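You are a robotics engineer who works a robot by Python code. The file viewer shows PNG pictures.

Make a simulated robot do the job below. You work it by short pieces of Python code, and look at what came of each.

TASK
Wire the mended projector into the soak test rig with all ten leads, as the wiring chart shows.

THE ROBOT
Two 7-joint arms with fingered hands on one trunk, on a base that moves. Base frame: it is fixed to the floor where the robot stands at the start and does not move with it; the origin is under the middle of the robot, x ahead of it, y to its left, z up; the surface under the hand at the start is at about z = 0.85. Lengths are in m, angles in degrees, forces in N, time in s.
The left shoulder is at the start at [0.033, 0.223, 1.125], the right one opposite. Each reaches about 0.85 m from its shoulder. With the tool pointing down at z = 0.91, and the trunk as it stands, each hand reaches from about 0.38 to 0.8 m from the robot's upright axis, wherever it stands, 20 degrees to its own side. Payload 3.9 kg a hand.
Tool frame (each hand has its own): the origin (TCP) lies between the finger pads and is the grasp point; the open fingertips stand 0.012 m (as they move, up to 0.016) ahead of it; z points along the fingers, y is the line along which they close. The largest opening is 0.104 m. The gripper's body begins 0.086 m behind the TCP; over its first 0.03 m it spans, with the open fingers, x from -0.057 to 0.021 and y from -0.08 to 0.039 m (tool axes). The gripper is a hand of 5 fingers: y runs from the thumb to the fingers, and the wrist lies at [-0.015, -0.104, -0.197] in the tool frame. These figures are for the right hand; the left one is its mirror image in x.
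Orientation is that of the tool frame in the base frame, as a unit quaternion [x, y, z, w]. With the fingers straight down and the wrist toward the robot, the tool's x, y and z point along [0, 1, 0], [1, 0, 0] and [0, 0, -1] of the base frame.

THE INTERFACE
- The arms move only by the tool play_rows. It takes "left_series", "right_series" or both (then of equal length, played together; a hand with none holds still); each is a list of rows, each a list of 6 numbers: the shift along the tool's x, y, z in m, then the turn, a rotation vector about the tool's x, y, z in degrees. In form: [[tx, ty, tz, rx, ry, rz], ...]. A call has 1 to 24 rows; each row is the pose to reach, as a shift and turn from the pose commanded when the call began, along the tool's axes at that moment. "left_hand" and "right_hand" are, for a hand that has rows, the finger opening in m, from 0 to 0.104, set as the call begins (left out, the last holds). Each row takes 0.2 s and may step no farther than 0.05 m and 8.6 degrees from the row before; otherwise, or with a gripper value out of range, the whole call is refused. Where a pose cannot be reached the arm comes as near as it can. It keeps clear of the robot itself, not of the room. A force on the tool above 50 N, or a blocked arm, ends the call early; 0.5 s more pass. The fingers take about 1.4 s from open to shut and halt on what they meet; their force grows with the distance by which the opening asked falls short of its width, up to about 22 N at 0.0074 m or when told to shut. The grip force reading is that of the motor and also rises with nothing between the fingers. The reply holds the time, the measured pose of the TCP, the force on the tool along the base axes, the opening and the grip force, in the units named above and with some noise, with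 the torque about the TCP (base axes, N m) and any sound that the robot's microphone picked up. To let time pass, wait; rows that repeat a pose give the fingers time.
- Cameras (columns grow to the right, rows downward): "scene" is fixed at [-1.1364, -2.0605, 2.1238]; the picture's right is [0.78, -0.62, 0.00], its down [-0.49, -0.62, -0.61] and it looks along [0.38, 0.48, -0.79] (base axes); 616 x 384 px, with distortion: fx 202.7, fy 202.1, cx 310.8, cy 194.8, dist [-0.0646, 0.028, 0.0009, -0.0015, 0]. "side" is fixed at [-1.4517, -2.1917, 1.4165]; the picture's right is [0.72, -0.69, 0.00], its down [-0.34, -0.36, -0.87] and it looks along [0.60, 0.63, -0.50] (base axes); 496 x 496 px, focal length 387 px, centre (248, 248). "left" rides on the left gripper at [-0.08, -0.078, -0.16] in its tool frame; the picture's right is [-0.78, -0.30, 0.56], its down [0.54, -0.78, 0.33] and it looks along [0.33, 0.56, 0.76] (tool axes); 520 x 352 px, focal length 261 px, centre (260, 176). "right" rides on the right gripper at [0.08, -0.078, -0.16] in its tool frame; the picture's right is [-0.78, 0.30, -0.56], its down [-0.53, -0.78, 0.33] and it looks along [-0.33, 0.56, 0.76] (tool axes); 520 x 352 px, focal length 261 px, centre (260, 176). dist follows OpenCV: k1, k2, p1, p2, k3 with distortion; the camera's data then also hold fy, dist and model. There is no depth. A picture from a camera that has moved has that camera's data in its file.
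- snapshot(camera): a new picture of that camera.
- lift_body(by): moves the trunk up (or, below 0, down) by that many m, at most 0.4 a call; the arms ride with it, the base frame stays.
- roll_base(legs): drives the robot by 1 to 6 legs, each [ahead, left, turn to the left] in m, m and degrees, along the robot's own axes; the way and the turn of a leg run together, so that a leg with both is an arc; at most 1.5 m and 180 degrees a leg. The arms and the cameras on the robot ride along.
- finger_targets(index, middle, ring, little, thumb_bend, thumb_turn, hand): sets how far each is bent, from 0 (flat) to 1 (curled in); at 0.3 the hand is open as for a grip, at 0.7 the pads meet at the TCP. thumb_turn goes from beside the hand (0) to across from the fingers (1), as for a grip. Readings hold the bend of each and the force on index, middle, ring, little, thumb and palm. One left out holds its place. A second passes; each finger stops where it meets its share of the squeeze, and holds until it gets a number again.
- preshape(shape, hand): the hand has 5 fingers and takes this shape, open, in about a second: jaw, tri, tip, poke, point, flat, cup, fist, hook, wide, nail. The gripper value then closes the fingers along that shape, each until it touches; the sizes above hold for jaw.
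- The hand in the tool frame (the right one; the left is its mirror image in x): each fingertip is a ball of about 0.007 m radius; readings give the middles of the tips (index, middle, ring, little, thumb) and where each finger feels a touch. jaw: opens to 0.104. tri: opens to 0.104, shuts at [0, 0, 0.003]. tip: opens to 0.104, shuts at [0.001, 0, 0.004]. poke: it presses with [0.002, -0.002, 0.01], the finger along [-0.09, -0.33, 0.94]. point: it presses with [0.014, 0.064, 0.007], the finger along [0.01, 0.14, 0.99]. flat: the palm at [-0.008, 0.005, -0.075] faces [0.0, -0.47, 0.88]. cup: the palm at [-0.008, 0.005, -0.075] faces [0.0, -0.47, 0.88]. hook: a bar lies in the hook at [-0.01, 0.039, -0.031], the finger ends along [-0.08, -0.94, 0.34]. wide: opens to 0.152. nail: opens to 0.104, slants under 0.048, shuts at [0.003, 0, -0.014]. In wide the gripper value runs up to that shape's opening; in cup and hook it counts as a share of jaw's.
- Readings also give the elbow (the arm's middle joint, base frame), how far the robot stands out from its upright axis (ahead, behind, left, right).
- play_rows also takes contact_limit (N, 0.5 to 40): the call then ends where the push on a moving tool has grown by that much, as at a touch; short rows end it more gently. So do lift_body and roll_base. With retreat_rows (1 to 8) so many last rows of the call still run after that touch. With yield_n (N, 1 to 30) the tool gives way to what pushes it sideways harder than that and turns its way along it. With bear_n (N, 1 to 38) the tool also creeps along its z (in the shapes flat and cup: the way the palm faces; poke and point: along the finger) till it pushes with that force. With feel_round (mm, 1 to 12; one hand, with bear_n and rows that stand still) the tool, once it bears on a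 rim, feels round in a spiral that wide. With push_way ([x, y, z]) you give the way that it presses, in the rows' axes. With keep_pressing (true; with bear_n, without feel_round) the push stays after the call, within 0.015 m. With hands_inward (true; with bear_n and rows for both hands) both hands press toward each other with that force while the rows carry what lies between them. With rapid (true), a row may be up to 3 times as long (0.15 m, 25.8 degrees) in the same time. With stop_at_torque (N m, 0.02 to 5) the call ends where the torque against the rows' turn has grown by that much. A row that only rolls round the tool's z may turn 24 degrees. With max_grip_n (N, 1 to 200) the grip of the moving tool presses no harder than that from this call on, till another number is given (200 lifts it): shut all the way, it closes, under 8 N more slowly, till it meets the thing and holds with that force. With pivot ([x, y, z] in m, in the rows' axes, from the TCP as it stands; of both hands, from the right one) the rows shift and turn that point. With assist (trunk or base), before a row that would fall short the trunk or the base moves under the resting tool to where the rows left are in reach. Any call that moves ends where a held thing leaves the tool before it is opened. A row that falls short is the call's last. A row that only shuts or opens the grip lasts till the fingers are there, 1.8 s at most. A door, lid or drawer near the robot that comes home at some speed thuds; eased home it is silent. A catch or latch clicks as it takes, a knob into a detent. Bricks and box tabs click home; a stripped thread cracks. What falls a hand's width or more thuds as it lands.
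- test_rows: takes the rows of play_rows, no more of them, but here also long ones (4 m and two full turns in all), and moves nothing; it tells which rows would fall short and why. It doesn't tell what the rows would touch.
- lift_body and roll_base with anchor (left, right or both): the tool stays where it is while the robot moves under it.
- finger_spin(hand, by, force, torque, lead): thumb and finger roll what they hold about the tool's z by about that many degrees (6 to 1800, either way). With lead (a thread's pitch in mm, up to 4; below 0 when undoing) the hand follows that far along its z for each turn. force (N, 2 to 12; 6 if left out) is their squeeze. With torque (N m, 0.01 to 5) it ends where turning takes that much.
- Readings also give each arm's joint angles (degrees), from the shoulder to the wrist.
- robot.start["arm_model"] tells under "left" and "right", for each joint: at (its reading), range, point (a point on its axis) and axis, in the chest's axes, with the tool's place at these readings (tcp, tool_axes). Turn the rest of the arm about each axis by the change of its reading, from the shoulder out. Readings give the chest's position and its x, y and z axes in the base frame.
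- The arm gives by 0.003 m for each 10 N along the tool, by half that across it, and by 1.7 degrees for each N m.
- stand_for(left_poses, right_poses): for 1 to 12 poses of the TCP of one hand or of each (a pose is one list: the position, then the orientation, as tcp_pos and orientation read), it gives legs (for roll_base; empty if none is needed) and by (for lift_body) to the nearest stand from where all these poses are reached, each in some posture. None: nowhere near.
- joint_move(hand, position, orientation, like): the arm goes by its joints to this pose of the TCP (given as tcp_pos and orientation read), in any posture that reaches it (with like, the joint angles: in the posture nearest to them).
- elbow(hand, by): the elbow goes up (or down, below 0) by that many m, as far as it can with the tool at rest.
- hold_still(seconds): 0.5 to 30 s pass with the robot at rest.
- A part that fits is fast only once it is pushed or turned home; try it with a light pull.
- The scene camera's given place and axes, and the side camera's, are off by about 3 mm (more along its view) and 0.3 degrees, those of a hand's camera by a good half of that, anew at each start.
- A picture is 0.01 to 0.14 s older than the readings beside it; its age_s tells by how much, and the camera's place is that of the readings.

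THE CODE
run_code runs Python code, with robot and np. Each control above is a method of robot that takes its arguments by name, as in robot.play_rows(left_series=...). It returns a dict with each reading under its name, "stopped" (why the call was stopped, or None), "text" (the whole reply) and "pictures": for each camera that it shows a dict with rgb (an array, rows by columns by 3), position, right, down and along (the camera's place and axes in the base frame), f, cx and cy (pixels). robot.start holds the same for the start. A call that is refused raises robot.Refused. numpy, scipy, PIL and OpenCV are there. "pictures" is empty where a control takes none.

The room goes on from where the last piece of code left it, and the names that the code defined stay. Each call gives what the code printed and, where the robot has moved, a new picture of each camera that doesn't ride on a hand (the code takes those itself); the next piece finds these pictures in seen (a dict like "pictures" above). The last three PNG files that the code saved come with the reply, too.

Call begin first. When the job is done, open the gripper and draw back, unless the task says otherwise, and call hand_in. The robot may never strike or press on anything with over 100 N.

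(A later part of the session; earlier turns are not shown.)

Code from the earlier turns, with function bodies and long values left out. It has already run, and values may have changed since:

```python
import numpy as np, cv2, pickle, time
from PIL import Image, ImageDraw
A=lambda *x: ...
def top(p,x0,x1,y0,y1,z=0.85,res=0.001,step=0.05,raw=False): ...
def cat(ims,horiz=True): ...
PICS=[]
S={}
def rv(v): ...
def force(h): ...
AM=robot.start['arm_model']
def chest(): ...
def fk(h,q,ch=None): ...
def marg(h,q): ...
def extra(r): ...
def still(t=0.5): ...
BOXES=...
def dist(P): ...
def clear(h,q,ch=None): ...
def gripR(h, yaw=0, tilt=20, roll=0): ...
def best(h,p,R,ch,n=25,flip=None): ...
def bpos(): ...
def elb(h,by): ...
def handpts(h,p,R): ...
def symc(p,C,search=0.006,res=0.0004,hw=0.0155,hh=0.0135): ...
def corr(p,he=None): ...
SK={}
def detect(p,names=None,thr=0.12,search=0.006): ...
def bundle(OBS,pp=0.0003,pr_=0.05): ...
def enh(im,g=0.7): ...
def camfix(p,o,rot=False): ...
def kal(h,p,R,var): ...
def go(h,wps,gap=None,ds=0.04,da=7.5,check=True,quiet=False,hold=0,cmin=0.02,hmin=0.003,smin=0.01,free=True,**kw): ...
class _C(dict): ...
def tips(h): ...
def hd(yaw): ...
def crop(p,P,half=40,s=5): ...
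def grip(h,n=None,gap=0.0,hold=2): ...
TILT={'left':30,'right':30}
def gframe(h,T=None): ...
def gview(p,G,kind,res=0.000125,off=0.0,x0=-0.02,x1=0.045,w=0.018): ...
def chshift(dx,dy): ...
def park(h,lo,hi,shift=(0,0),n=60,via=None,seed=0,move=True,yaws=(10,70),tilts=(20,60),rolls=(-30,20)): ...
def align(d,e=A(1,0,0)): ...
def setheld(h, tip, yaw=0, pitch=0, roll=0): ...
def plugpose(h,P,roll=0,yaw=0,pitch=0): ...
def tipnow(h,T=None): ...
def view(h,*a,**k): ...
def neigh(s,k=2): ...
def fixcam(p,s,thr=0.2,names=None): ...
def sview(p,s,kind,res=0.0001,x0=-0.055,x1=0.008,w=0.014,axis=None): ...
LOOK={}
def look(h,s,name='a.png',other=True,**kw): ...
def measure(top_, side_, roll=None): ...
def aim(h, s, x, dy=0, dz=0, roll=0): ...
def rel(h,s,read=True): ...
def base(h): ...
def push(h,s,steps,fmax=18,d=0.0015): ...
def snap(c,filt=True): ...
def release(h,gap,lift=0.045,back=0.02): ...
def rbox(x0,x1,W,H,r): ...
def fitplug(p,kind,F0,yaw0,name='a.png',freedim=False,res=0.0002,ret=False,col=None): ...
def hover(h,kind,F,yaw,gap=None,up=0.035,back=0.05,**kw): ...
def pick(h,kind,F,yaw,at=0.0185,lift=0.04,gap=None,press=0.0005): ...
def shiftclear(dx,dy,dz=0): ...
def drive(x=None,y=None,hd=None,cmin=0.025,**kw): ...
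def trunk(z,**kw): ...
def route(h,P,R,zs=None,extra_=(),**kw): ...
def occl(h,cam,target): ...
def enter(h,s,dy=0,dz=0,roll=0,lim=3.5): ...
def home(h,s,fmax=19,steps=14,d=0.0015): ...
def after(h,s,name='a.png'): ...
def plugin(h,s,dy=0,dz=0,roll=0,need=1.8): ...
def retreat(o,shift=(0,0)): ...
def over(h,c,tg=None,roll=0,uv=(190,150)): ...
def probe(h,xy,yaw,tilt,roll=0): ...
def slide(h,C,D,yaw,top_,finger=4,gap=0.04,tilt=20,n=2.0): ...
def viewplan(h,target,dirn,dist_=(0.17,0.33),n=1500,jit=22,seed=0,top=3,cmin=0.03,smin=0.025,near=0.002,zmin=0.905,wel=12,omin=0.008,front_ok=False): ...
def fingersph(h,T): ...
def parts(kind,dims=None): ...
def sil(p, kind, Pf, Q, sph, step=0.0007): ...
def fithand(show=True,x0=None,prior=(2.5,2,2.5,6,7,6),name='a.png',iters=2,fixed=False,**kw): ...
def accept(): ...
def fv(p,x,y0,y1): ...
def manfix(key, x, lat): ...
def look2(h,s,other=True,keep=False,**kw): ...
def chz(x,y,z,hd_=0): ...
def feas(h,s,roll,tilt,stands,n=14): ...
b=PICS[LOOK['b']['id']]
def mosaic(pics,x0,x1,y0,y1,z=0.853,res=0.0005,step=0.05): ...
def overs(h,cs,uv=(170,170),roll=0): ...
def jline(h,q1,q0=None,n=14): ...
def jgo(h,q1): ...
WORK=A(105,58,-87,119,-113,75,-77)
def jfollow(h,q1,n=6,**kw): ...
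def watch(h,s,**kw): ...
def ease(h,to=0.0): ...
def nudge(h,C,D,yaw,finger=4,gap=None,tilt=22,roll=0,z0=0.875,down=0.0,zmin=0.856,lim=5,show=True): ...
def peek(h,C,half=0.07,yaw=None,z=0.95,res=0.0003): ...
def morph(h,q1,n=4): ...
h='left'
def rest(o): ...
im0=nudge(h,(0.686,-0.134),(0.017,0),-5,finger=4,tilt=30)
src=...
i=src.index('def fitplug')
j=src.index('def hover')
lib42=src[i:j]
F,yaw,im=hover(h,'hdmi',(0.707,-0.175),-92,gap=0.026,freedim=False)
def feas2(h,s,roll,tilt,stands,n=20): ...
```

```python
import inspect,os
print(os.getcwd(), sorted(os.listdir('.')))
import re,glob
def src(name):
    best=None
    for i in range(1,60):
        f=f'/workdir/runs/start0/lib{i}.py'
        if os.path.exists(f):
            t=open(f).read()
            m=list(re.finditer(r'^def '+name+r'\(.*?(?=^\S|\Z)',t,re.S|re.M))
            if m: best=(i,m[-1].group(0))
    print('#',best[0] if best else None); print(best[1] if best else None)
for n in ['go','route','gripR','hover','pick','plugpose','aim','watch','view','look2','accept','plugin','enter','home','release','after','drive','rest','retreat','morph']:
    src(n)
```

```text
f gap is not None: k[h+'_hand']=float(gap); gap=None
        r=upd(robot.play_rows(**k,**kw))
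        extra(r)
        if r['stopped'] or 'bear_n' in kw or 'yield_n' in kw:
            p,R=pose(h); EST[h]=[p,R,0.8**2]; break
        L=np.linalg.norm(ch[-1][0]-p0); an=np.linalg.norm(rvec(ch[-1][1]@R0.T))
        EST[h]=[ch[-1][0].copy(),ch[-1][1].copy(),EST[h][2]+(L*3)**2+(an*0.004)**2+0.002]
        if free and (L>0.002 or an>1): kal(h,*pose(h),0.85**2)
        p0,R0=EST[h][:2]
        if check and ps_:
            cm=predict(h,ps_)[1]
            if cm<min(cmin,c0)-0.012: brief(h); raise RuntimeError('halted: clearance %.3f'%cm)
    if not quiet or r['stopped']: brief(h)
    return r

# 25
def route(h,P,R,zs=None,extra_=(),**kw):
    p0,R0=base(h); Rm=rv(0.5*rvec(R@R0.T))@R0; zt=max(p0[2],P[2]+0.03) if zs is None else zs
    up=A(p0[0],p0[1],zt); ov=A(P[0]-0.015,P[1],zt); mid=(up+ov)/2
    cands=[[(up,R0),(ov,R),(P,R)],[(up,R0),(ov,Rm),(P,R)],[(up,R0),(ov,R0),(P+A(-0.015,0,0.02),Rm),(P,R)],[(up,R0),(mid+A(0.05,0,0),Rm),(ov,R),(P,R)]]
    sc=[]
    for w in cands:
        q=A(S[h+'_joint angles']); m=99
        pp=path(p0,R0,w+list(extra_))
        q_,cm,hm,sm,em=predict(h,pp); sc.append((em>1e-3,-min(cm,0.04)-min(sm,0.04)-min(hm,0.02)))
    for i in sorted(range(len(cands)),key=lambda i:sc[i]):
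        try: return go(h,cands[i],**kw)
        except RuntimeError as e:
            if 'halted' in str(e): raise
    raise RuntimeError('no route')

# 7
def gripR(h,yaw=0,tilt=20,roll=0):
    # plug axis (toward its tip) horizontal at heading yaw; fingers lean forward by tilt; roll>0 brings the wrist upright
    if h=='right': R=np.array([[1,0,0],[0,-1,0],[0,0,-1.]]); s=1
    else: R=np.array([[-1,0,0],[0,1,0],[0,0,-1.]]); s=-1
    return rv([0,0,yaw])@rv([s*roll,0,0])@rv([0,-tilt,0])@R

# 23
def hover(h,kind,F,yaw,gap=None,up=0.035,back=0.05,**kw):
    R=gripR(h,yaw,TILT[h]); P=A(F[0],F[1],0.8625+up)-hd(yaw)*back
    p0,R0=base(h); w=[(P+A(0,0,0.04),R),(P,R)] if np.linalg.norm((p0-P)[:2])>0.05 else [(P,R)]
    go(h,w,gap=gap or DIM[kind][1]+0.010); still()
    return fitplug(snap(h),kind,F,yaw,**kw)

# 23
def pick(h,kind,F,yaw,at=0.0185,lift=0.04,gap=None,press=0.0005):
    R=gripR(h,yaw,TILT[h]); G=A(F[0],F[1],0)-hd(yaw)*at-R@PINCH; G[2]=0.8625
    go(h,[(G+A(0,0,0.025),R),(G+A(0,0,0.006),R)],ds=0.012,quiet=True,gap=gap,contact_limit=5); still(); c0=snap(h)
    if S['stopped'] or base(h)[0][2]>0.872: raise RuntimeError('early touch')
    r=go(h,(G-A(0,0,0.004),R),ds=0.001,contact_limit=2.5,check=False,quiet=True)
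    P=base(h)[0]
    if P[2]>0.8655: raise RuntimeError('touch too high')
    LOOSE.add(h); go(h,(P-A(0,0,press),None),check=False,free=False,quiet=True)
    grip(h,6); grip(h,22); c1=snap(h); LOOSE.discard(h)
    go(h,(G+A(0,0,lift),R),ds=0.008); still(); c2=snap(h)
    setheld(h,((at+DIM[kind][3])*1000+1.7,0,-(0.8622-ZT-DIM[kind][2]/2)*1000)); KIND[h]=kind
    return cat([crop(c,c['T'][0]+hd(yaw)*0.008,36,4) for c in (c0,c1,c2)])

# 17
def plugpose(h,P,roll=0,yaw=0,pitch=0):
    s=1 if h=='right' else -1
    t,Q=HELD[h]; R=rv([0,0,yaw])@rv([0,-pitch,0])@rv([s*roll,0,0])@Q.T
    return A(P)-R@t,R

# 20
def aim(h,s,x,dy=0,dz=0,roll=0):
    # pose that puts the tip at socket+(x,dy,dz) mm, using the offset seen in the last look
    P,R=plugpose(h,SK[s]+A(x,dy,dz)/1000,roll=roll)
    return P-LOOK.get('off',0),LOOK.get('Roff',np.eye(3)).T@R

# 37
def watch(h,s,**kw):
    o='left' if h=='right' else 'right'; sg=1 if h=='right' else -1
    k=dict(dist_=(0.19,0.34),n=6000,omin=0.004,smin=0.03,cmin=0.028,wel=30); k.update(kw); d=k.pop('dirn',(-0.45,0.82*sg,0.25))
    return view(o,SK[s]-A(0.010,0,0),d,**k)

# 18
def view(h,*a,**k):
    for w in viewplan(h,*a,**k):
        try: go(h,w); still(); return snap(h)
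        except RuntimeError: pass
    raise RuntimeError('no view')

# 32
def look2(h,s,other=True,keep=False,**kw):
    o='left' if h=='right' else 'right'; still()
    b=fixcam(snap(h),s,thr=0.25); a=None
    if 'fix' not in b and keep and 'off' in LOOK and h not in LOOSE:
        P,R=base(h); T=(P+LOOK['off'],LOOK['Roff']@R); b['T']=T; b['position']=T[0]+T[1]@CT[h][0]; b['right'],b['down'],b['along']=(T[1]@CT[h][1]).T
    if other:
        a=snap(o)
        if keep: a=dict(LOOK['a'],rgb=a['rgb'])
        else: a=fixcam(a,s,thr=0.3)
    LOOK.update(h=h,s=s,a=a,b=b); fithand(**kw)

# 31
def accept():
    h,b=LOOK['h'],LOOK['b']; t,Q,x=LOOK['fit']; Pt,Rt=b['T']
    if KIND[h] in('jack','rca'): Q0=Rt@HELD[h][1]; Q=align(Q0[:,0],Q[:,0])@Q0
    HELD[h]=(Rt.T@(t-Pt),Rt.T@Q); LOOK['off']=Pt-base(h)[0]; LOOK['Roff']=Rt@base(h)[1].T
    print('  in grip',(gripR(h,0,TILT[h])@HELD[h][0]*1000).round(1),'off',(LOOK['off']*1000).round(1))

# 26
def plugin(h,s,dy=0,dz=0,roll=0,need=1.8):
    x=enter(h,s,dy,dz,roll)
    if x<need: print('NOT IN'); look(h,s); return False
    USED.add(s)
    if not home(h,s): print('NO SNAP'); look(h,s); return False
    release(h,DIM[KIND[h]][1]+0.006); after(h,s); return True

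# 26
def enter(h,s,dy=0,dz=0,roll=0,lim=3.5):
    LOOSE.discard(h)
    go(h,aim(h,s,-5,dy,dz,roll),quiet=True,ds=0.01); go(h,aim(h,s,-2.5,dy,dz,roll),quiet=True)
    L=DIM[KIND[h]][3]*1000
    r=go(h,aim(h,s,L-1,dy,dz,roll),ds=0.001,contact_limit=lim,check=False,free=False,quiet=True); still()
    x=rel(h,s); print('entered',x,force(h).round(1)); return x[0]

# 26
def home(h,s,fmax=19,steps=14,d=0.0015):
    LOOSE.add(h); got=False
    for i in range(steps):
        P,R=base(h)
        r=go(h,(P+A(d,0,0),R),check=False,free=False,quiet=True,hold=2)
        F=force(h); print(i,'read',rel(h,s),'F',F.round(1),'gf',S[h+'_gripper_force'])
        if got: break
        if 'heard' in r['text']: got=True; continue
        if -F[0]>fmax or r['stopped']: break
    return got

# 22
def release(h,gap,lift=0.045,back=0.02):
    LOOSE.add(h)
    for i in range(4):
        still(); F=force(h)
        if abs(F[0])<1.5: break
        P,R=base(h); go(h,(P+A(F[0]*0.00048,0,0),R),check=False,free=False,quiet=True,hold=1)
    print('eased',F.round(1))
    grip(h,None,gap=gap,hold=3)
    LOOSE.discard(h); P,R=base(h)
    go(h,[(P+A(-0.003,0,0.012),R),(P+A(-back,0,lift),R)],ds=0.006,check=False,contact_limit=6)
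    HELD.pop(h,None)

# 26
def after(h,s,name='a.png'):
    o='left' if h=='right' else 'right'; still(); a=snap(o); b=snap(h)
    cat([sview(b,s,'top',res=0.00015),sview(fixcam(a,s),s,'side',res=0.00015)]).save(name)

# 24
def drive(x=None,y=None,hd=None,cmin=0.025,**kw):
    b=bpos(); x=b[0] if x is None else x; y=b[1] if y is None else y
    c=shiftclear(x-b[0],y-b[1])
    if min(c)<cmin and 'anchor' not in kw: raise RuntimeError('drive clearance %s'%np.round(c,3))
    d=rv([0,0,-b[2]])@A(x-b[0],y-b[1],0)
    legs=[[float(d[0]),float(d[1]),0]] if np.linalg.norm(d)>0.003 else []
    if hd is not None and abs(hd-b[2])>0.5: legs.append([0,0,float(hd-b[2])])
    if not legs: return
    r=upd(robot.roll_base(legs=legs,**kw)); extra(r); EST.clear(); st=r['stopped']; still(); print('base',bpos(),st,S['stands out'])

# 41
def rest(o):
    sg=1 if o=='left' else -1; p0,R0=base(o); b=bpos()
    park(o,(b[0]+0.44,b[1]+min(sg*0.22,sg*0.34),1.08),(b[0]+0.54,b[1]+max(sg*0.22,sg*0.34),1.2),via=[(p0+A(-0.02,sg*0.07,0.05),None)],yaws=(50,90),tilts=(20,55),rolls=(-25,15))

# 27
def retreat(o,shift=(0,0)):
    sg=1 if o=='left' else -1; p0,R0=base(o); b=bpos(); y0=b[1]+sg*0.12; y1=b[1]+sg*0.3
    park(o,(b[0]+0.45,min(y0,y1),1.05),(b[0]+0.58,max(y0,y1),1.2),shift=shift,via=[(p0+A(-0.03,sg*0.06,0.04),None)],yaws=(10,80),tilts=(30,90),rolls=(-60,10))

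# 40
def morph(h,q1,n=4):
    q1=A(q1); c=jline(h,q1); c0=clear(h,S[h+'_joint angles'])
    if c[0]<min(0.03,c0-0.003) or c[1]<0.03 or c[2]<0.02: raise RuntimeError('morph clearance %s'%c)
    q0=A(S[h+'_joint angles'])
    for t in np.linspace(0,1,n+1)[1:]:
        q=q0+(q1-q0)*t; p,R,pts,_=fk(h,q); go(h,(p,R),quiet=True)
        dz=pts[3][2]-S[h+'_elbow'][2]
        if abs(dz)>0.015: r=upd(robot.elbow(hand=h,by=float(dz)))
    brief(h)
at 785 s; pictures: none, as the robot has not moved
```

```python
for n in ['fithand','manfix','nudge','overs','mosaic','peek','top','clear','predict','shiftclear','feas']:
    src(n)
F,yaw,im=fitplug(snap('left'),'hdmi',F,yaw); im.save('a.png'); print(F,yaw)
```

```text
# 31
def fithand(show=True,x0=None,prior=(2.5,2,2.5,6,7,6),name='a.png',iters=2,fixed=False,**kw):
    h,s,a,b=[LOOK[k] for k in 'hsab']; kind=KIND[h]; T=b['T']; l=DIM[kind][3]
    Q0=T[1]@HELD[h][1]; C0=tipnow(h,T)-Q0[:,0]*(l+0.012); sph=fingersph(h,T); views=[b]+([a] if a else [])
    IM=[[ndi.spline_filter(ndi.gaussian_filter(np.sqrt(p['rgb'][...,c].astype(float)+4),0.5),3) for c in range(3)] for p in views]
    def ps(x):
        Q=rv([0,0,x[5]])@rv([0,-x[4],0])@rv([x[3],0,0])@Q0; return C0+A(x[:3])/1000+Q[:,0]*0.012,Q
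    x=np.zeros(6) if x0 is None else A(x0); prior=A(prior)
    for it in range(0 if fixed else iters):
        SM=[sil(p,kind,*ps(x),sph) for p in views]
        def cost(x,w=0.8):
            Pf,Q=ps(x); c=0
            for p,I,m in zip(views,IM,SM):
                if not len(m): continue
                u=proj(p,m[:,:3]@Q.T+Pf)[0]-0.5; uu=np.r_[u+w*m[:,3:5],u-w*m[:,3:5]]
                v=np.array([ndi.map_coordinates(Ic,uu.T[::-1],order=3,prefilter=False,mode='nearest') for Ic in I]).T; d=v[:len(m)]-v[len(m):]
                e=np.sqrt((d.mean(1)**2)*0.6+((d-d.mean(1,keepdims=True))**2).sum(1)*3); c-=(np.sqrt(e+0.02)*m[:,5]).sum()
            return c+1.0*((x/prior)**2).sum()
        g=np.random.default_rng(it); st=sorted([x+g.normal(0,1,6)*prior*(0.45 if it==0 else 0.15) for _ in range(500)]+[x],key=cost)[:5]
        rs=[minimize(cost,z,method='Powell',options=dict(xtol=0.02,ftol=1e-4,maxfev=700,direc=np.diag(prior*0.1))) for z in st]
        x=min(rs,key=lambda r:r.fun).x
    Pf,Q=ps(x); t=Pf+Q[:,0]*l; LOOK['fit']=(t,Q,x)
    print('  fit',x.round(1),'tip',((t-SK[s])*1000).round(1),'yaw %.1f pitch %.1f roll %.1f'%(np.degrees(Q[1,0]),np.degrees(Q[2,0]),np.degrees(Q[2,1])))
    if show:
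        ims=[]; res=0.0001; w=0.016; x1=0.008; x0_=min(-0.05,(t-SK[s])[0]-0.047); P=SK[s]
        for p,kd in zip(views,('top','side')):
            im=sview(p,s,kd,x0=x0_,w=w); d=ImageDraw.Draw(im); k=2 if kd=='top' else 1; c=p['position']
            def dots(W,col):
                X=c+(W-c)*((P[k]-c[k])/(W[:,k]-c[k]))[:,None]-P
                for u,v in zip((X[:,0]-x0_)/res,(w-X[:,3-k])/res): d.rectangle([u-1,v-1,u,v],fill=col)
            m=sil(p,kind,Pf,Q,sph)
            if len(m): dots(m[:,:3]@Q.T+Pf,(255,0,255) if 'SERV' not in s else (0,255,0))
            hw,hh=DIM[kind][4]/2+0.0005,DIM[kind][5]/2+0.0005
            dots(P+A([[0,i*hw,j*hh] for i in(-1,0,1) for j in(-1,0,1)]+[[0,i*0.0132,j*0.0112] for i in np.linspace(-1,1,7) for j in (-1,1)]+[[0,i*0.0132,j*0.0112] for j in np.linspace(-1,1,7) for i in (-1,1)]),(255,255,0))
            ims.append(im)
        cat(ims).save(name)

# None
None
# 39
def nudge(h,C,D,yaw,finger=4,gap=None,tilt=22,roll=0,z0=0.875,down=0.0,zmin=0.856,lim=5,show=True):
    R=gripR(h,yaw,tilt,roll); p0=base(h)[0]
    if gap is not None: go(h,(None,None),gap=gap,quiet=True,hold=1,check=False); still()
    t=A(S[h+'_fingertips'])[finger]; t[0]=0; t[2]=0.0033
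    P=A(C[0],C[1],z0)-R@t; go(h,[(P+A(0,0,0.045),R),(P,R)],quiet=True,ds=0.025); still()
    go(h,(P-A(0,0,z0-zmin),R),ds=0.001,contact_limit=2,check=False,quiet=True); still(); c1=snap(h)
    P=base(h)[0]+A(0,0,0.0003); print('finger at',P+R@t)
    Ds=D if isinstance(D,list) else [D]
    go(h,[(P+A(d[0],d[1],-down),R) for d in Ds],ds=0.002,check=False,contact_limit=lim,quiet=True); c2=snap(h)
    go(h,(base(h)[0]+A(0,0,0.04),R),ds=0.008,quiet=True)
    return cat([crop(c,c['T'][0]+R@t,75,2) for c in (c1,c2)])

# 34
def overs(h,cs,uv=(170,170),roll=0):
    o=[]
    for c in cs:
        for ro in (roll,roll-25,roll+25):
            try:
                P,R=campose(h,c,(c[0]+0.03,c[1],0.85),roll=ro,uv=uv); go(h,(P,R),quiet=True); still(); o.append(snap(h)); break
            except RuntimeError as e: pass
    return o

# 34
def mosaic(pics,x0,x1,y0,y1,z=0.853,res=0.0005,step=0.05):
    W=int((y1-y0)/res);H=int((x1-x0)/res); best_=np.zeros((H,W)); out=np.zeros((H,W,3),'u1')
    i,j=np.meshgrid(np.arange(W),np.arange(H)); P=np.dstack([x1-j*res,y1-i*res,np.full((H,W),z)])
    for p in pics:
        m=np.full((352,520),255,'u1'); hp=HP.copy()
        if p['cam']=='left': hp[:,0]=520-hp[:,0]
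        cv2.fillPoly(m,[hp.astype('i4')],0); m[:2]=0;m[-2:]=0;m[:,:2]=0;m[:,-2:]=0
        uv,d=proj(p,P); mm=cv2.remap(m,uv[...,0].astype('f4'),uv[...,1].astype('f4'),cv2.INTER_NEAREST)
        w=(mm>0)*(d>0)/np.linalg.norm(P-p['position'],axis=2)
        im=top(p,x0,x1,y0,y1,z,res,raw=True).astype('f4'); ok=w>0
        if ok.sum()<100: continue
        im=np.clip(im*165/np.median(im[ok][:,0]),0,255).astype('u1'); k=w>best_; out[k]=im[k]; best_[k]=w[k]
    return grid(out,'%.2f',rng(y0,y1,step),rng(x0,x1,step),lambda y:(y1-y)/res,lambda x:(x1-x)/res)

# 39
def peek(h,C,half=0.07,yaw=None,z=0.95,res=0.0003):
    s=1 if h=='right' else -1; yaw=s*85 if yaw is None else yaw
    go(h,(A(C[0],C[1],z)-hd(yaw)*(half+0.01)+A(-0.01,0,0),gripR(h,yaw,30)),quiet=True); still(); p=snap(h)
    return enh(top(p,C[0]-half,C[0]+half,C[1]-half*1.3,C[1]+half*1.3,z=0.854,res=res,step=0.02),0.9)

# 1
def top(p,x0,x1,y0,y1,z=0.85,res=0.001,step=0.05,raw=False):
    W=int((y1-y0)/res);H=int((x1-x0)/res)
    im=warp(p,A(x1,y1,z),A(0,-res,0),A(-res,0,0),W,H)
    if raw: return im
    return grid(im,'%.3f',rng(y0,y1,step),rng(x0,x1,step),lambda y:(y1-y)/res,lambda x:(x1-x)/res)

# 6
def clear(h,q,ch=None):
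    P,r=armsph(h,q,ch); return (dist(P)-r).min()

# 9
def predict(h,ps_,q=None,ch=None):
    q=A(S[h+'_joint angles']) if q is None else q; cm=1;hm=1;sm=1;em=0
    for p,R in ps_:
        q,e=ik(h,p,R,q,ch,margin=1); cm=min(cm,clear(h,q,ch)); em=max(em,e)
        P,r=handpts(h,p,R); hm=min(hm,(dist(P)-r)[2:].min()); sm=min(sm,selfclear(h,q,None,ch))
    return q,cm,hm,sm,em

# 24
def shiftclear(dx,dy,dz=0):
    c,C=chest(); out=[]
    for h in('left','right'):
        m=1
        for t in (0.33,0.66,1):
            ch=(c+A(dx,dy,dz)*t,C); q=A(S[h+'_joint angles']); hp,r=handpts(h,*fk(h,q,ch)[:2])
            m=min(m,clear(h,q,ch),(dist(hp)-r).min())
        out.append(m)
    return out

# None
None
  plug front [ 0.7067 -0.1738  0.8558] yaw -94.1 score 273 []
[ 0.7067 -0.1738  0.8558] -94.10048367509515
at 785 s; pictures: a.png
```

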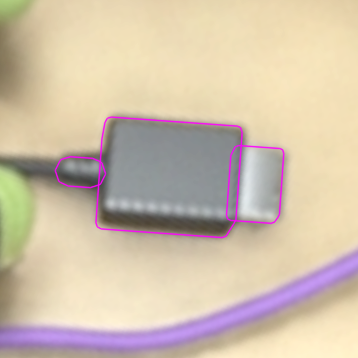

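```python
im=pick('left','hdmi',F,yaw,at=0.018,gap=0.0255,press=0.001); im.save('a.png'); print(force('left'))
```

```text
>> stopped in row 10 (left hand): the force on the tool changed by as much as was asked; the commanded pose now lies on the row's line, as far along as the tool got
left tcp [ 0.7067 -0.1526  0.8637] F [-0.  -0.5  0.9] gap 0.0251 gf 0.0 ff [0.0, 0.0, 0.0, 0.0, 1.9, 0.1] elb [0.4  0.11 1.19] q [92.8, 44.3, -121.2, 87.3, -106.3, 18.1, -119.2] stop: stopped in row 10 (left hand): the force on the tool changed by as much as was asked; the commanded pose now lies on the row's line, as far along as the tool got
left tcp [ 0.7068 -0.1535  0.8635] F [0.6 0.6 2.2] gap 0.0161 gf 6.1 ff [5.1, 0.0, 0.0, 0.0, 7.2, 0.0] elb [0.4  0.1  1.19] q [92.6, 44.3, -121.1, 87.4, -106.9, 18.1, -118.7] stop: None
left tcp [ 0.7064 -0.1535  0.8631] F [-0.1 -0.   1.3] gap 0.0157 gf 22.0 ff [19.9, 0.1, 0.0, 0.0, 22.0, 0.1] elb [0.4  0.1  1.19] q [92.6, 44.4, -121.1, 87.5, -106.9, 18.1, -118.7] stop: None
left tcp [ 0.7095 -0.1553  0.9004] F [ 0.5 -0.3 -0.5] gap 0.0159 gf 9.5 ff [8.9, 0.0, 0.0, 0.1, 8.9, 0.0] elb [0.39 0.11 1.21] q [97.0, 45.9, -120.2, 90.2, -102.5, 21.6, -121.6] stop: None
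[ 0.1366 -0.2852  0.1   ]
at 795 s; pictures: scene, side, a.png
```

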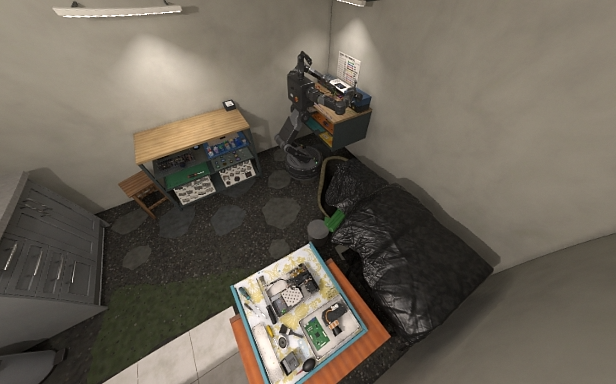

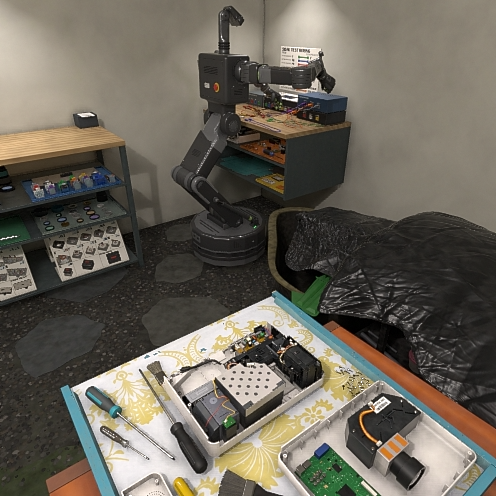

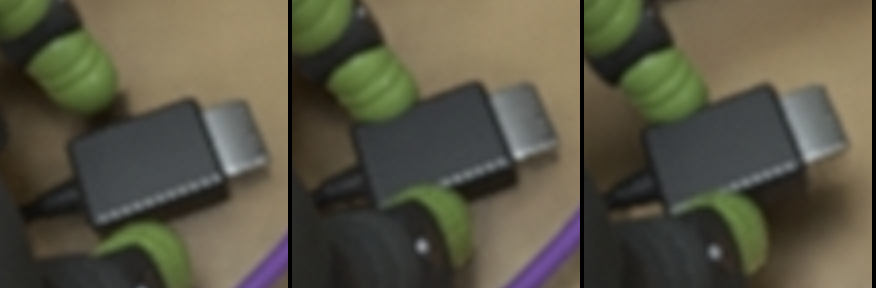

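```python
h='left'
go(h,[(A(0.69,-0.13,0.93),gripR(h,-80,24)),(A(0.64,-0.08,0.95),gripR(h,-35,24))],ds=0.015,contact_limit=4); still(); print(force(h))
p=snap('left'); Image.fromarray(p['rgb']).resize((1040,704),Image.LANCZOS).save('a.png')
```

```text
left tcp [ 0.6397 -0.0793  0.9488] F [-0.1 -0.7 -0.8] gap 0.0159 gf 9.4 ff [8.7, 0.1, 0.1, 0.1, 8.6, 0.0] elb [0.36 0.15 1.21] q [96.3, 54.7, -109.6, 119.8, -139.5, 79.5, -42.0] stop: None
[-0.7191 -0.6949 -0.5   ]
# 16
# 4
# 4
# 9
# 25
# 6
# 6
at 801 s; pictures: scene, side, a.png
```

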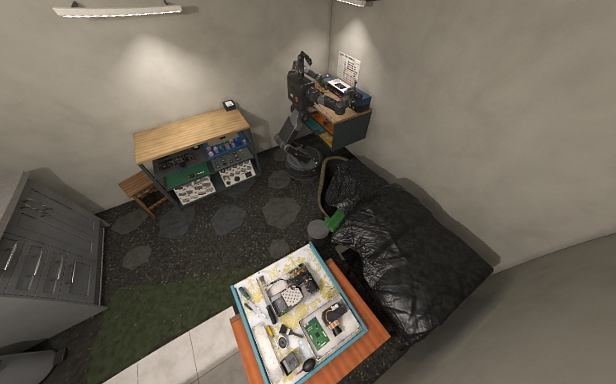

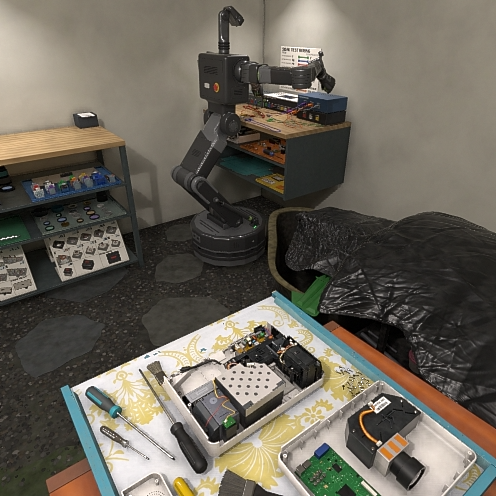

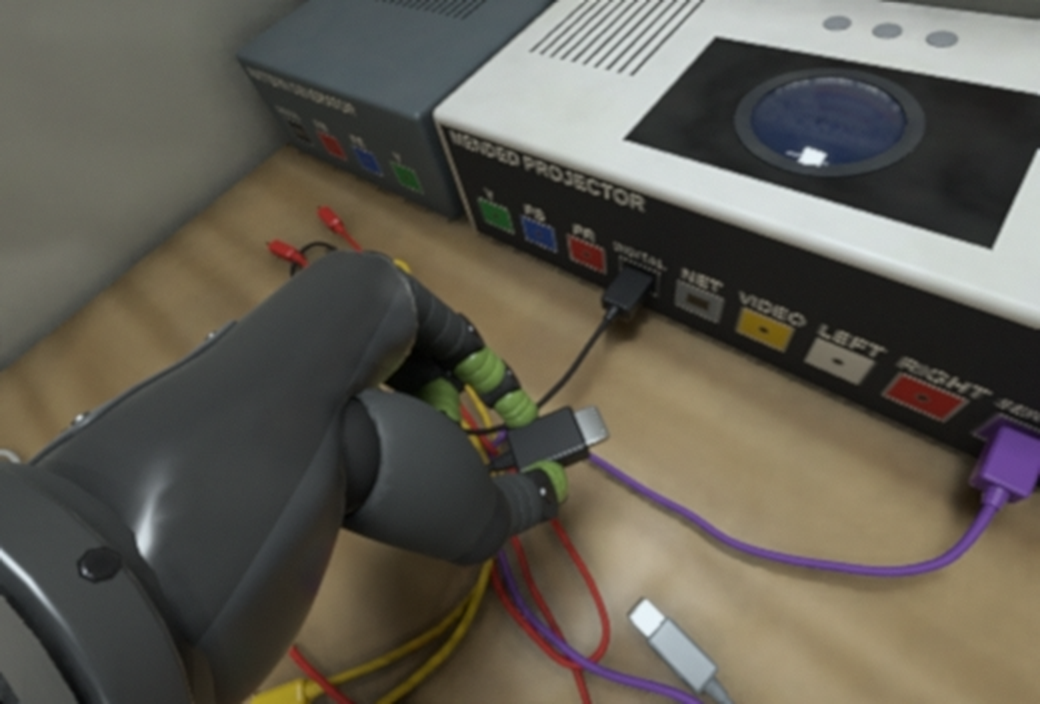

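```python
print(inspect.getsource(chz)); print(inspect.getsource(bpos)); print(BOXES); print(SK['G_DIGITAL'],SK['G_Y'], S['stands out'], bpos(), chest())
code='''
def chto(x,y,hd):
    c,C=chest(); b=bpos(); Rz=rv([0,0,hd-b[2]]); return A(x,y,0)+Rz@(c-A(b[0],b[1],0)),Rz@C
def standclear(x,y,hd):
    b=bpos(); out=[]
    for h in('left','right'):
        m=1;q=A(S[h+'_joint angles'])
        for st in [(b[0]+(x-b[0])*t,b[1]+(y-b[1])*t,b[2]) for t in (.33,.66,1)]+[(x,y,b[2]+(hd-b[2])*t) for t in (.33,.66,1)]:
            ch=chto(*st); p,R,pts,_=fk(h,q,ch); hp,r=handpts(h,p,R); m=min(m,clear(h,q,ch),(dist(hp)-r).min())
        out.append(m); print('  ',h,'clear %.3f'%m,'tcp',p.round(3),'elb',pts[3].round(2))
    return out
def drive2(x,y,hd,cmin=0.025,**kw):
    if min(standclear(x,y,hd))<cmin: raise RuntimeError('stand clearance')
    drive(x,y,hd,cmin=cmin,**kw)
'''
open('lib43.py','w').write(code); exec(compile(code,'lib43.py','exec'))
b=bpos(); standclear(b[0],b[1],16)
feas2('left','G_DIGITAL',0,24,[(0.26,-0.2,35),(0.24,-0.17,35),(0.24,-0.15,45),(0.28,-0.18,45)])
```

```text
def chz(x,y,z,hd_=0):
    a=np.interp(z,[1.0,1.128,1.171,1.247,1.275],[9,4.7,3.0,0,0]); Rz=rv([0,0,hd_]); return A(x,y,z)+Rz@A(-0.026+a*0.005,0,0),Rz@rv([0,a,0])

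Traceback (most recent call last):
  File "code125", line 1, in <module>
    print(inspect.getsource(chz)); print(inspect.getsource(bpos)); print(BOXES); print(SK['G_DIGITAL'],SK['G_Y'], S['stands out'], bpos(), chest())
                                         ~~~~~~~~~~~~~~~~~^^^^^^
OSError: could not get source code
at 801 s; pictures: none, as the robot has not moved
```

```python
print(BOXES); print(SK['G_DIGITAL'],SK['G_Y'], S['stands out'], bpos(), chest())
code='''
def chto(x,y,hd):
    c,C=chest(); b=bpos(); Rz=rv([0,0,hd-b[2]]); return A(x,y,0)+Rz@(c-A(b[0],b[1],0)),Rz@C
def standclear(x,y,hd):
    b=bpos(); out=[]
    for h in('left','right'):
        m=1;q=A(S[h+'_joint angles'])
        for st in [(b[0]+(x-b[0])*t,b[1]+(y-b[1])*t,b[2]) for t in (.33,.66,1)]+[(x,y,b[2]+(hd-b[2])*t) for t in (.33,.66,1)]:
            ch=chto(*st); p,R,pts,_=fk(h,q,ch); hp,r=handpts(h,p,R); m=min(m,clear(h,q,ch),(dist(hp)-r).min())
        out.append(m); print('  ',h,'clear %.3f'%m,'tcp',p.round(3),'elb',pts[3].round(2))
    return out
def drive2(x,y,hd,cmin=0.025,**kw):
    if min(standclear(x,y,hd))<cmin: raise RuntimeError('stand clearance')
    drive(x,y,hd,cmin=cmin,**kw)
'''
open('lib43.py','w').write(code); exec(compile(code,'lib43.py','exec'))
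b=bpos(); standclear(b[0],b[1],16)
feas2('left','G_DIGITAL',0,24,[(0.26,-0.2,1.17,35),(0.24,-0.17,1.17,35),(0.24,-0.15,1.17,45),(0.28,-0.18,1.17,45),(0.26,-0.2,1.25,35),(0.26,-0.2,1.1,35)])
```

```text
[(0.774, 1.0, 0.11, 0.35, 0.85, 0.935), (0.774, 1.0, -0.305, 0.1, 0.85, 0.935), (0.732, 1.0, -0.6, -0.322, 0.85, 1.005), (0.39, 1.0, -0.62, 0.35, 0.45, 0.85), (-2, 1.2, 0.35, 1, 0, 3), (0.985, 2, -3, 1, 0, 3)]
[0.7745 0.2914 0.8836] [0.7745 0.1525 0.8836] [0.524, 0.362, 0.55, 0.614] [ 0.1398 -0.3384  1.25  ] (array([ 0.1222, -0.3401,  1.1946]), array([[ 0.9996, -0.0163,  0.0266],
       [ 0.0162,  0.9998, -0.0001],
       [-0.0266,  0.0006,  0.9996]]))
   left clear 0.091 tcp [0.557 0.04  0.951] elb [0.23 0.18 1.2 ]
   right clear 0.066 tcp [ 0.705 -0.509  1.086] elb [ 0.36 -0.84  1.2 ]
(0.26, -0.2, 1.17, 35) [(10, 0.027, [70, 24, -73, 80, -154, 85, -64]), (21, 0.04, [81, 17, -89, 66, -143, 76, -59])] other shoulder dist 0.80
(0.24, -0.17, 1.17, 35) [(6, 0.032, [44, -6, -19, 77, 158, 87, -101]), (20, 0.034, [81, 12, -88, 63, -144, 77, -58])] other shoulder dist 0.79
(0.24, -0.15, 1.17, 45) [(13, 0.031, [76, 4, -82, 67, -151, 81, -62]), (18, 0.04, [84, -5, -96, 49, -137, 70, -60])] other shoulder dist 0.74
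(0.28, -0.18, 1.17, 45) [(12, 0.031, [74, 13, -80, 76, -152, 83, -63]), (21, 0.04, [81, 5, -90, 61, -143, 74, -61])] other shoulder dist 0.74
(0.26, -0.2, 1.25, 35) [(16, 0.044, [71, 21, -93, 68, -148, 69, -53]), (19, 0.04, [72, 11, -94, 52, -145, 64, -57])] other shoulder dist 0.85
(0.26, -0.2, 1.1, 35) [(9, 0.017, [73, 24, -62, 87, -155, 96, -71]), (10, 0.038, [77, 17, -65, 74, -154, 91, -72])] other shoulder dist 0.77
at 801 s; pictures: none, as the robot has not moved
```

```python
drive2(b[0],b[1],16,contact_limit=5); print(force('left'))
go(h,(A(0.655,-0.075,0.95),gripR(h,-19,24)),ds=0.02); 
print(S['left_joint angles'])
b=bpos(); standclear(b[0],b[1],35); standclear(0.26,-0.19,35)
```

```text
left clear 0.091 tcp [0.557 0.04  0.951] elb [0.23 0.18 1.2 ]
   right clear 0.066 tcp [ 0.705 -0.509  1.086] elb [ 0.36 -0.84  1.2 ]
base [ 0.1454 -0.3427 15.75  ] None [0.524, 0.362, 0.55, 0.614]
[ 0.1117 -0.0868 -1.1   ]
left tcp [ 0.6555 -0.0743  0.9499] F [ 0.4 -0.5 -1. ] gap 0.017 gf 10.0 ff [9.5, 0.0, 0.1, 0.1, 9.7, 0.0] elb [0.35 0.09 1.2 ] q [92.8, 28.2, -104.2, 100.1, -133.9, 85.6, -37.8] stop: None
[92.8, 28.2, -104.2, 100.1, -133.9, 85.6, -37.8]
   left clear 0.092 tcp [0.537 0.079 0.952] elb [0.2  0.14 1.2 ]
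   right clear 0.060 tcp [ 0.73  -0.318  1.086] elb [ 0.52 -0.74  1.2 ]
   left clear -0.004 tcp [0.652 0.231 0.952] elb [0.31 0.29 1.2 ]
   right clear 0.060 tcp [ 0.845 -0.166  1.086] elb [ 0.63 -0.59  1.2 ]
at 807 s; pictures: scene, side
```

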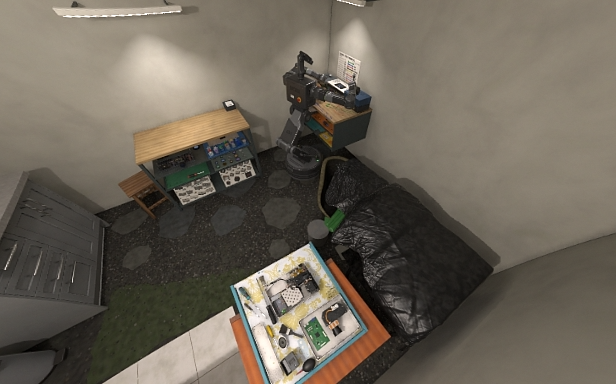

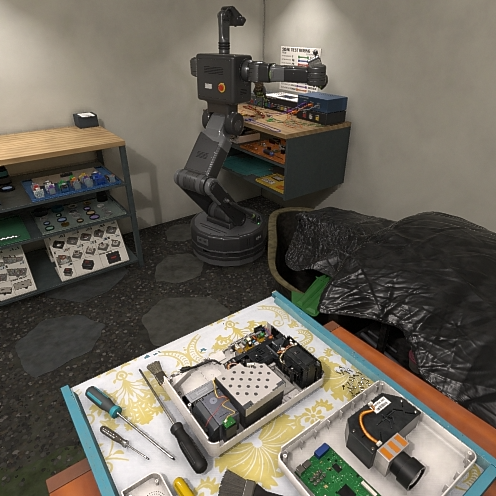

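```python
elb('left',-0.11); print(S['left_joint angles'],marg('left',A(S['left_joint angles'])))
standclear(0.26,-0.2,35); print(AM['left']['range'])
```

```text
left tcp [ 0.6554 -0.0744  0.9499] F [-0.4  0.1 -0.2] gap 0.0163 gf 10.1 ff [8.7, 0.0, 0.0, 0.0, 8.5, 0.1] elb [0.33 0.09 1.09] q [71.3, 28.0, -76.6, 99.9, -150.5, 98.7, -53.6] stop: None
[71.3, 28.0, -76.6, 99.9, -150.5, 98.7, -53.6] 13.5
   left clear 0.007 tcp [0.652 0.221 0.951] elb [0.3  0.27 1.1 ]
   right clear 0.060 tcp [ 0.844 -0.176  1.087] elb [ 0.63 -0.6   1.2 ]
[[-66.0, 170.0], [-23.0, 147.0], [-147.0, 147.0], [2.0, 144.0], [-164.0, 164.0], [-115.0, 115.0], [-172.0, 172.0]]
at 808 s; pictures: scene, side
```

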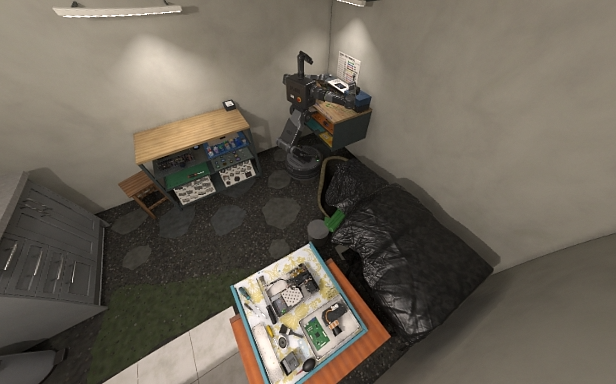

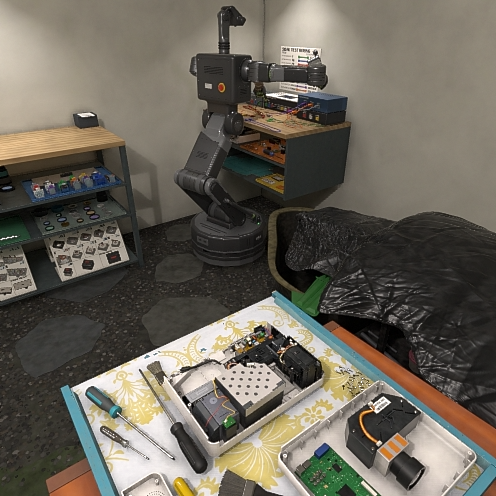

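```python
b=bpos(); drive2(b[0],b[1],35,contact_limit=5); print(force('left'))
b=bpos()
go(h,(A(b[0]+0.46,b[1]+0.48,0.925),gripR(h,0,24)),ds=0.02); print(force('left'))
standclear(0.26,-0.2,b[2]); print(chest()[0])
p=snap('left'); Image.fromarray(p['rgb']).resize((1040,704),Image.LANCZOS).save('a.png')
```

```text
left clear 0.092 tcp [0.537 0.079 0.951] elb [0.18 0.13 1.1 ]
   right clear 0.060 tcp [ 0.73  -0.318  1.087] elb [ 0.52 -0.74  1.2 ]
base [ 0.1433 -0.3394 34.55  ] None [0.587, 0.362, 0.426, 0.615]
[0.4463 0.4591 0.1   ]
left tcp [0.6049 0.1405 0.9241] F [-0.7  0.4  0. ] gap 0.0162 gf 10.2 ff [8.5, 0.1, 0.0, 0.0, 8.4, 0.0] elb [0.22 0.11 1.11] q [74.8, 22.2, -80.5, 76.0, -148.3, 82.2, -60.9] stop: None
[-0.6576  0.4214  0.    ]
   left clear 0.025 tcp [0.72  0.281 0.926] elb [0.33 0.25 1.11]
   right clear 0.060 tcp [ 0.847 -0.178  1.086] elb [ 0.63 -0.6   1.2 ]
[ 0.1267 -0.3523  1.1965]
at 813 s; pictures: scene, side, a.png
```

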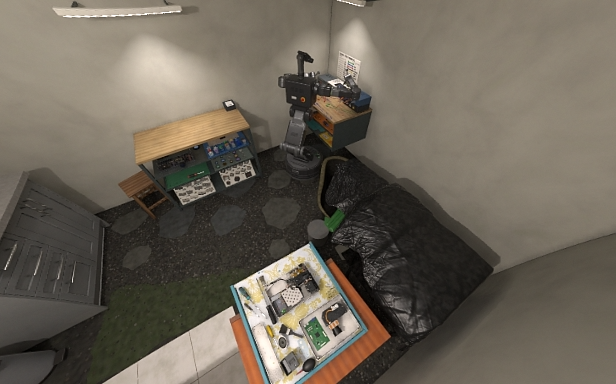

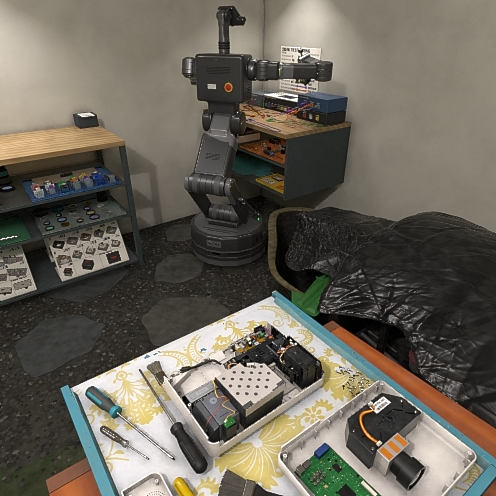

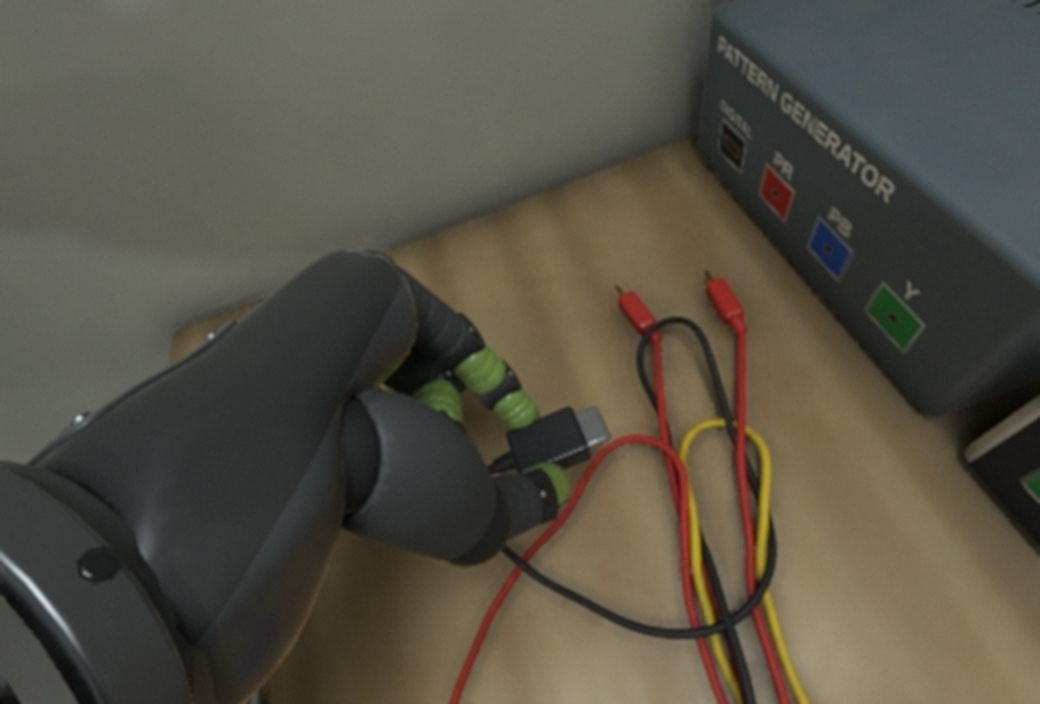

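```python
b=bpos(); drive2(0.255,-0.212,b[2],contact_limit=5); print(force('left'),base('left')[0],S['left_elbow'])
s='G_DIGITAL'; LOOK.clear()
go(h,plugpose(h,SK[s]+A(-0.025,-0.012,0.012)),ds=0.01,contact_limit=4); 
print(clear(h,S['left_joint angles']))
w=viewplan('right',SK[s]-A(0.01,0,0),(-0.45,-0.82,0.25),dist_=(0.19,0.45),n=6000,omin=0.004,smin=0.03,cmin=0.028,wel=30)
p=snap('left'); Image.fromarray(p['rgb']).resize((1040,704),Image.LANCZOS).save('a.png')
```

```text
left clear 0.037 tcp [0.715 0.269 0.926] elb [0.33 0.24 1.11]
   right clear 0.060 tcp [ 0.842 -0.19   1.086] elb [ 0.63 -0.62  1.2 ]
base [ 0.2531 -0.211  34.75  ] None [0.676, 0.361, 0.4, 0.615]
[-0.0245 -0.6078  0.2   ] [0.7147 0.2689 0.9254] [0.3526, 0.1947, 1.1076]
left tcp [0.7201 0.2785 0.9011] F [ 0.7 -0.  -0.3] gap 0.0162 gf 10.2 ff [8.6, 0.1, 0.0, 0.1, 8.7, 0.0] elb [0.33 0.23 1.1 ] q [73.3, 21.0, -81.3, 71.5, -149.5, 78.2, -61.1] stop: None
0.05142856479079452
view [0.822 0.113 0.976] cam [0.652 0.039 1.037] el 29 D 0.32 [168.  45.] [  94.   23. -108.   86. -150.   45. -139.] clear 0.078 0.061 0.044
at 820 s; pictures: scene, side, a.png
```

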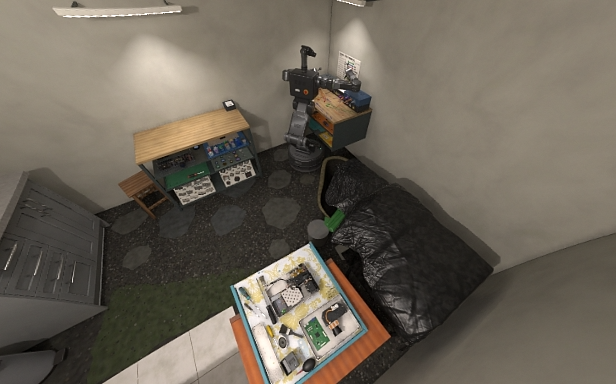

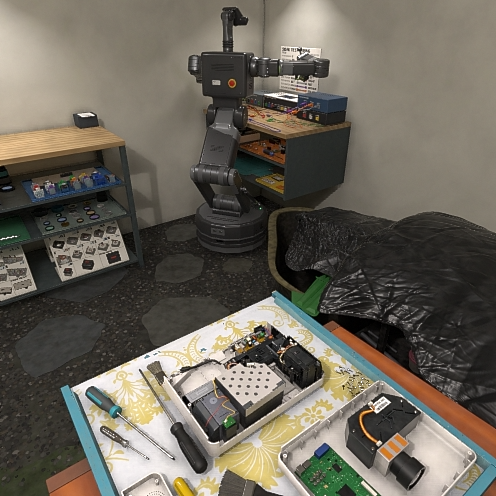

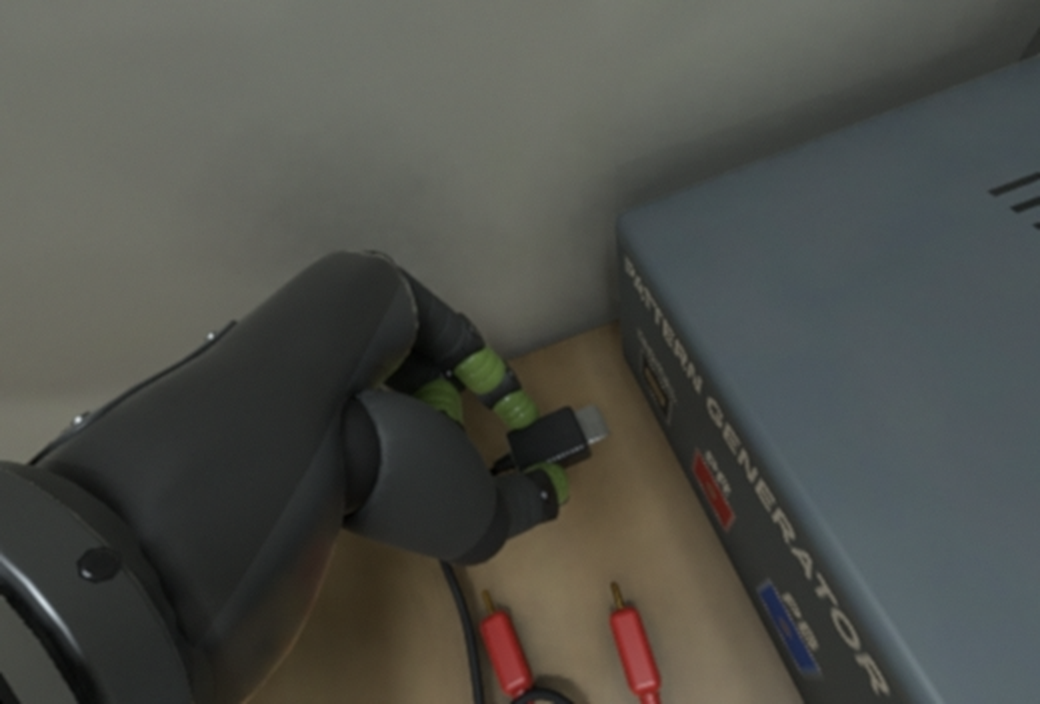

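```python
for sd in (1,2,3):
    w=viewplan('right',SK[s]-A(0.01,0,0),(-0.4,-0.88,0.22),dist_=(0.22,0.42),n=9000,omin=0.004,smin=0.03,cmin=0.028,wel=10,seed=sd,jit=14,az=0.75)
print(chest()[0], fk('right',A(S['right_joint angles']))[2][1])
```

```text
view [0.735 0.082 0.93 ] cam [0.547 0.03  0.915] el 5 D 0.34 [305.  61.] [  93.    2. -125.   92. -159.   85. -142.] clear 0.035 0.045 0.047
view [0.648 0.053 1.005] cam [ 0.69  -0.116  0.916] el 4 D 0.42 [ 96. 101.] [ 33.  42. -59. 113. -62.   2. -23.] clear 0.025 0.083 0.082
view [0.73  0.033 0.935] cam [ 0.541 -0.012  0.943] el 9 D 0.38 [329.  40.] [  95.   10. -122.  103. -155.   87. -144.] clear 0.063 0.049 0.073
[ 0.237  -0.2244  1.1965] [ 0.3954 -0.3842  1.196 ]
at 820 s; pictures: none, as the robot has not moved
```

```python
go(h,plugpose(h,SK[s]+A(-0.016,0,0.0)),ds=0.004,contact_limit=3,hmin=0.0); 
a=view('right',SK[s]-A(0.01,0,0),(-0.4,-0.88,0.22),dist_=(0.22,0.42),n=9000,omin=0.004,smin=0.03,cmin=0.028,wel=10,seed=1,jit=14,az=0.75)
Image.fromarray(a['rgb']).resize((1040,704),Image.LANCZOS).save('b.png')
look2(h,s,prior=(2.5,2,2.5,3,10,8))
```

```text
left tcp [0.7294 0.2912 0.889 ] F [-0.6  0.1  0.4] gap 0.0162 gf 10.3 ff [8.3, 0.1, 0.1, 0.0, 8.8, 0.0] elb [0.34 0.23 1.1 ] q [72.9, 19.4, -81.6, 66.2, -149.5, 74.6, -62.6] stop: None
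view [0.735 0.082 0.93 ] cam [0.547 0.03  0.915] el 5 D 0.34 [305.  61.] [  93.    2. -125.   92. -159.   85. -142.] clear 0.035 0.045 0.047
right tcp [0.7357 0.0844 0.9283] F [-0.6 -0.5 -1. ] gap 0.0047 gf 0.0 ff [0.0, 0.0, 0.1, 0.2, 0.1, 0.1] elb [ 0.66 -0.19  1.2 ] q [94.1, 1.4, -125.8, 92.5, -157.9, 84.9, -141.4] stop: None
  no fix left
  fix right [-3.1 -0.7 -1.2] ['DIGITAL', 'PR', 'PB', 'Y']
  fit [ 0.7  0.6 -1.  -2.  -0.1  3.8] tip [-15.6   2.1  -1.4] yaw 3.6 pitch -0.2 roll -2.1
at 828 s; pictures: scene, side, b.png, a.png
```

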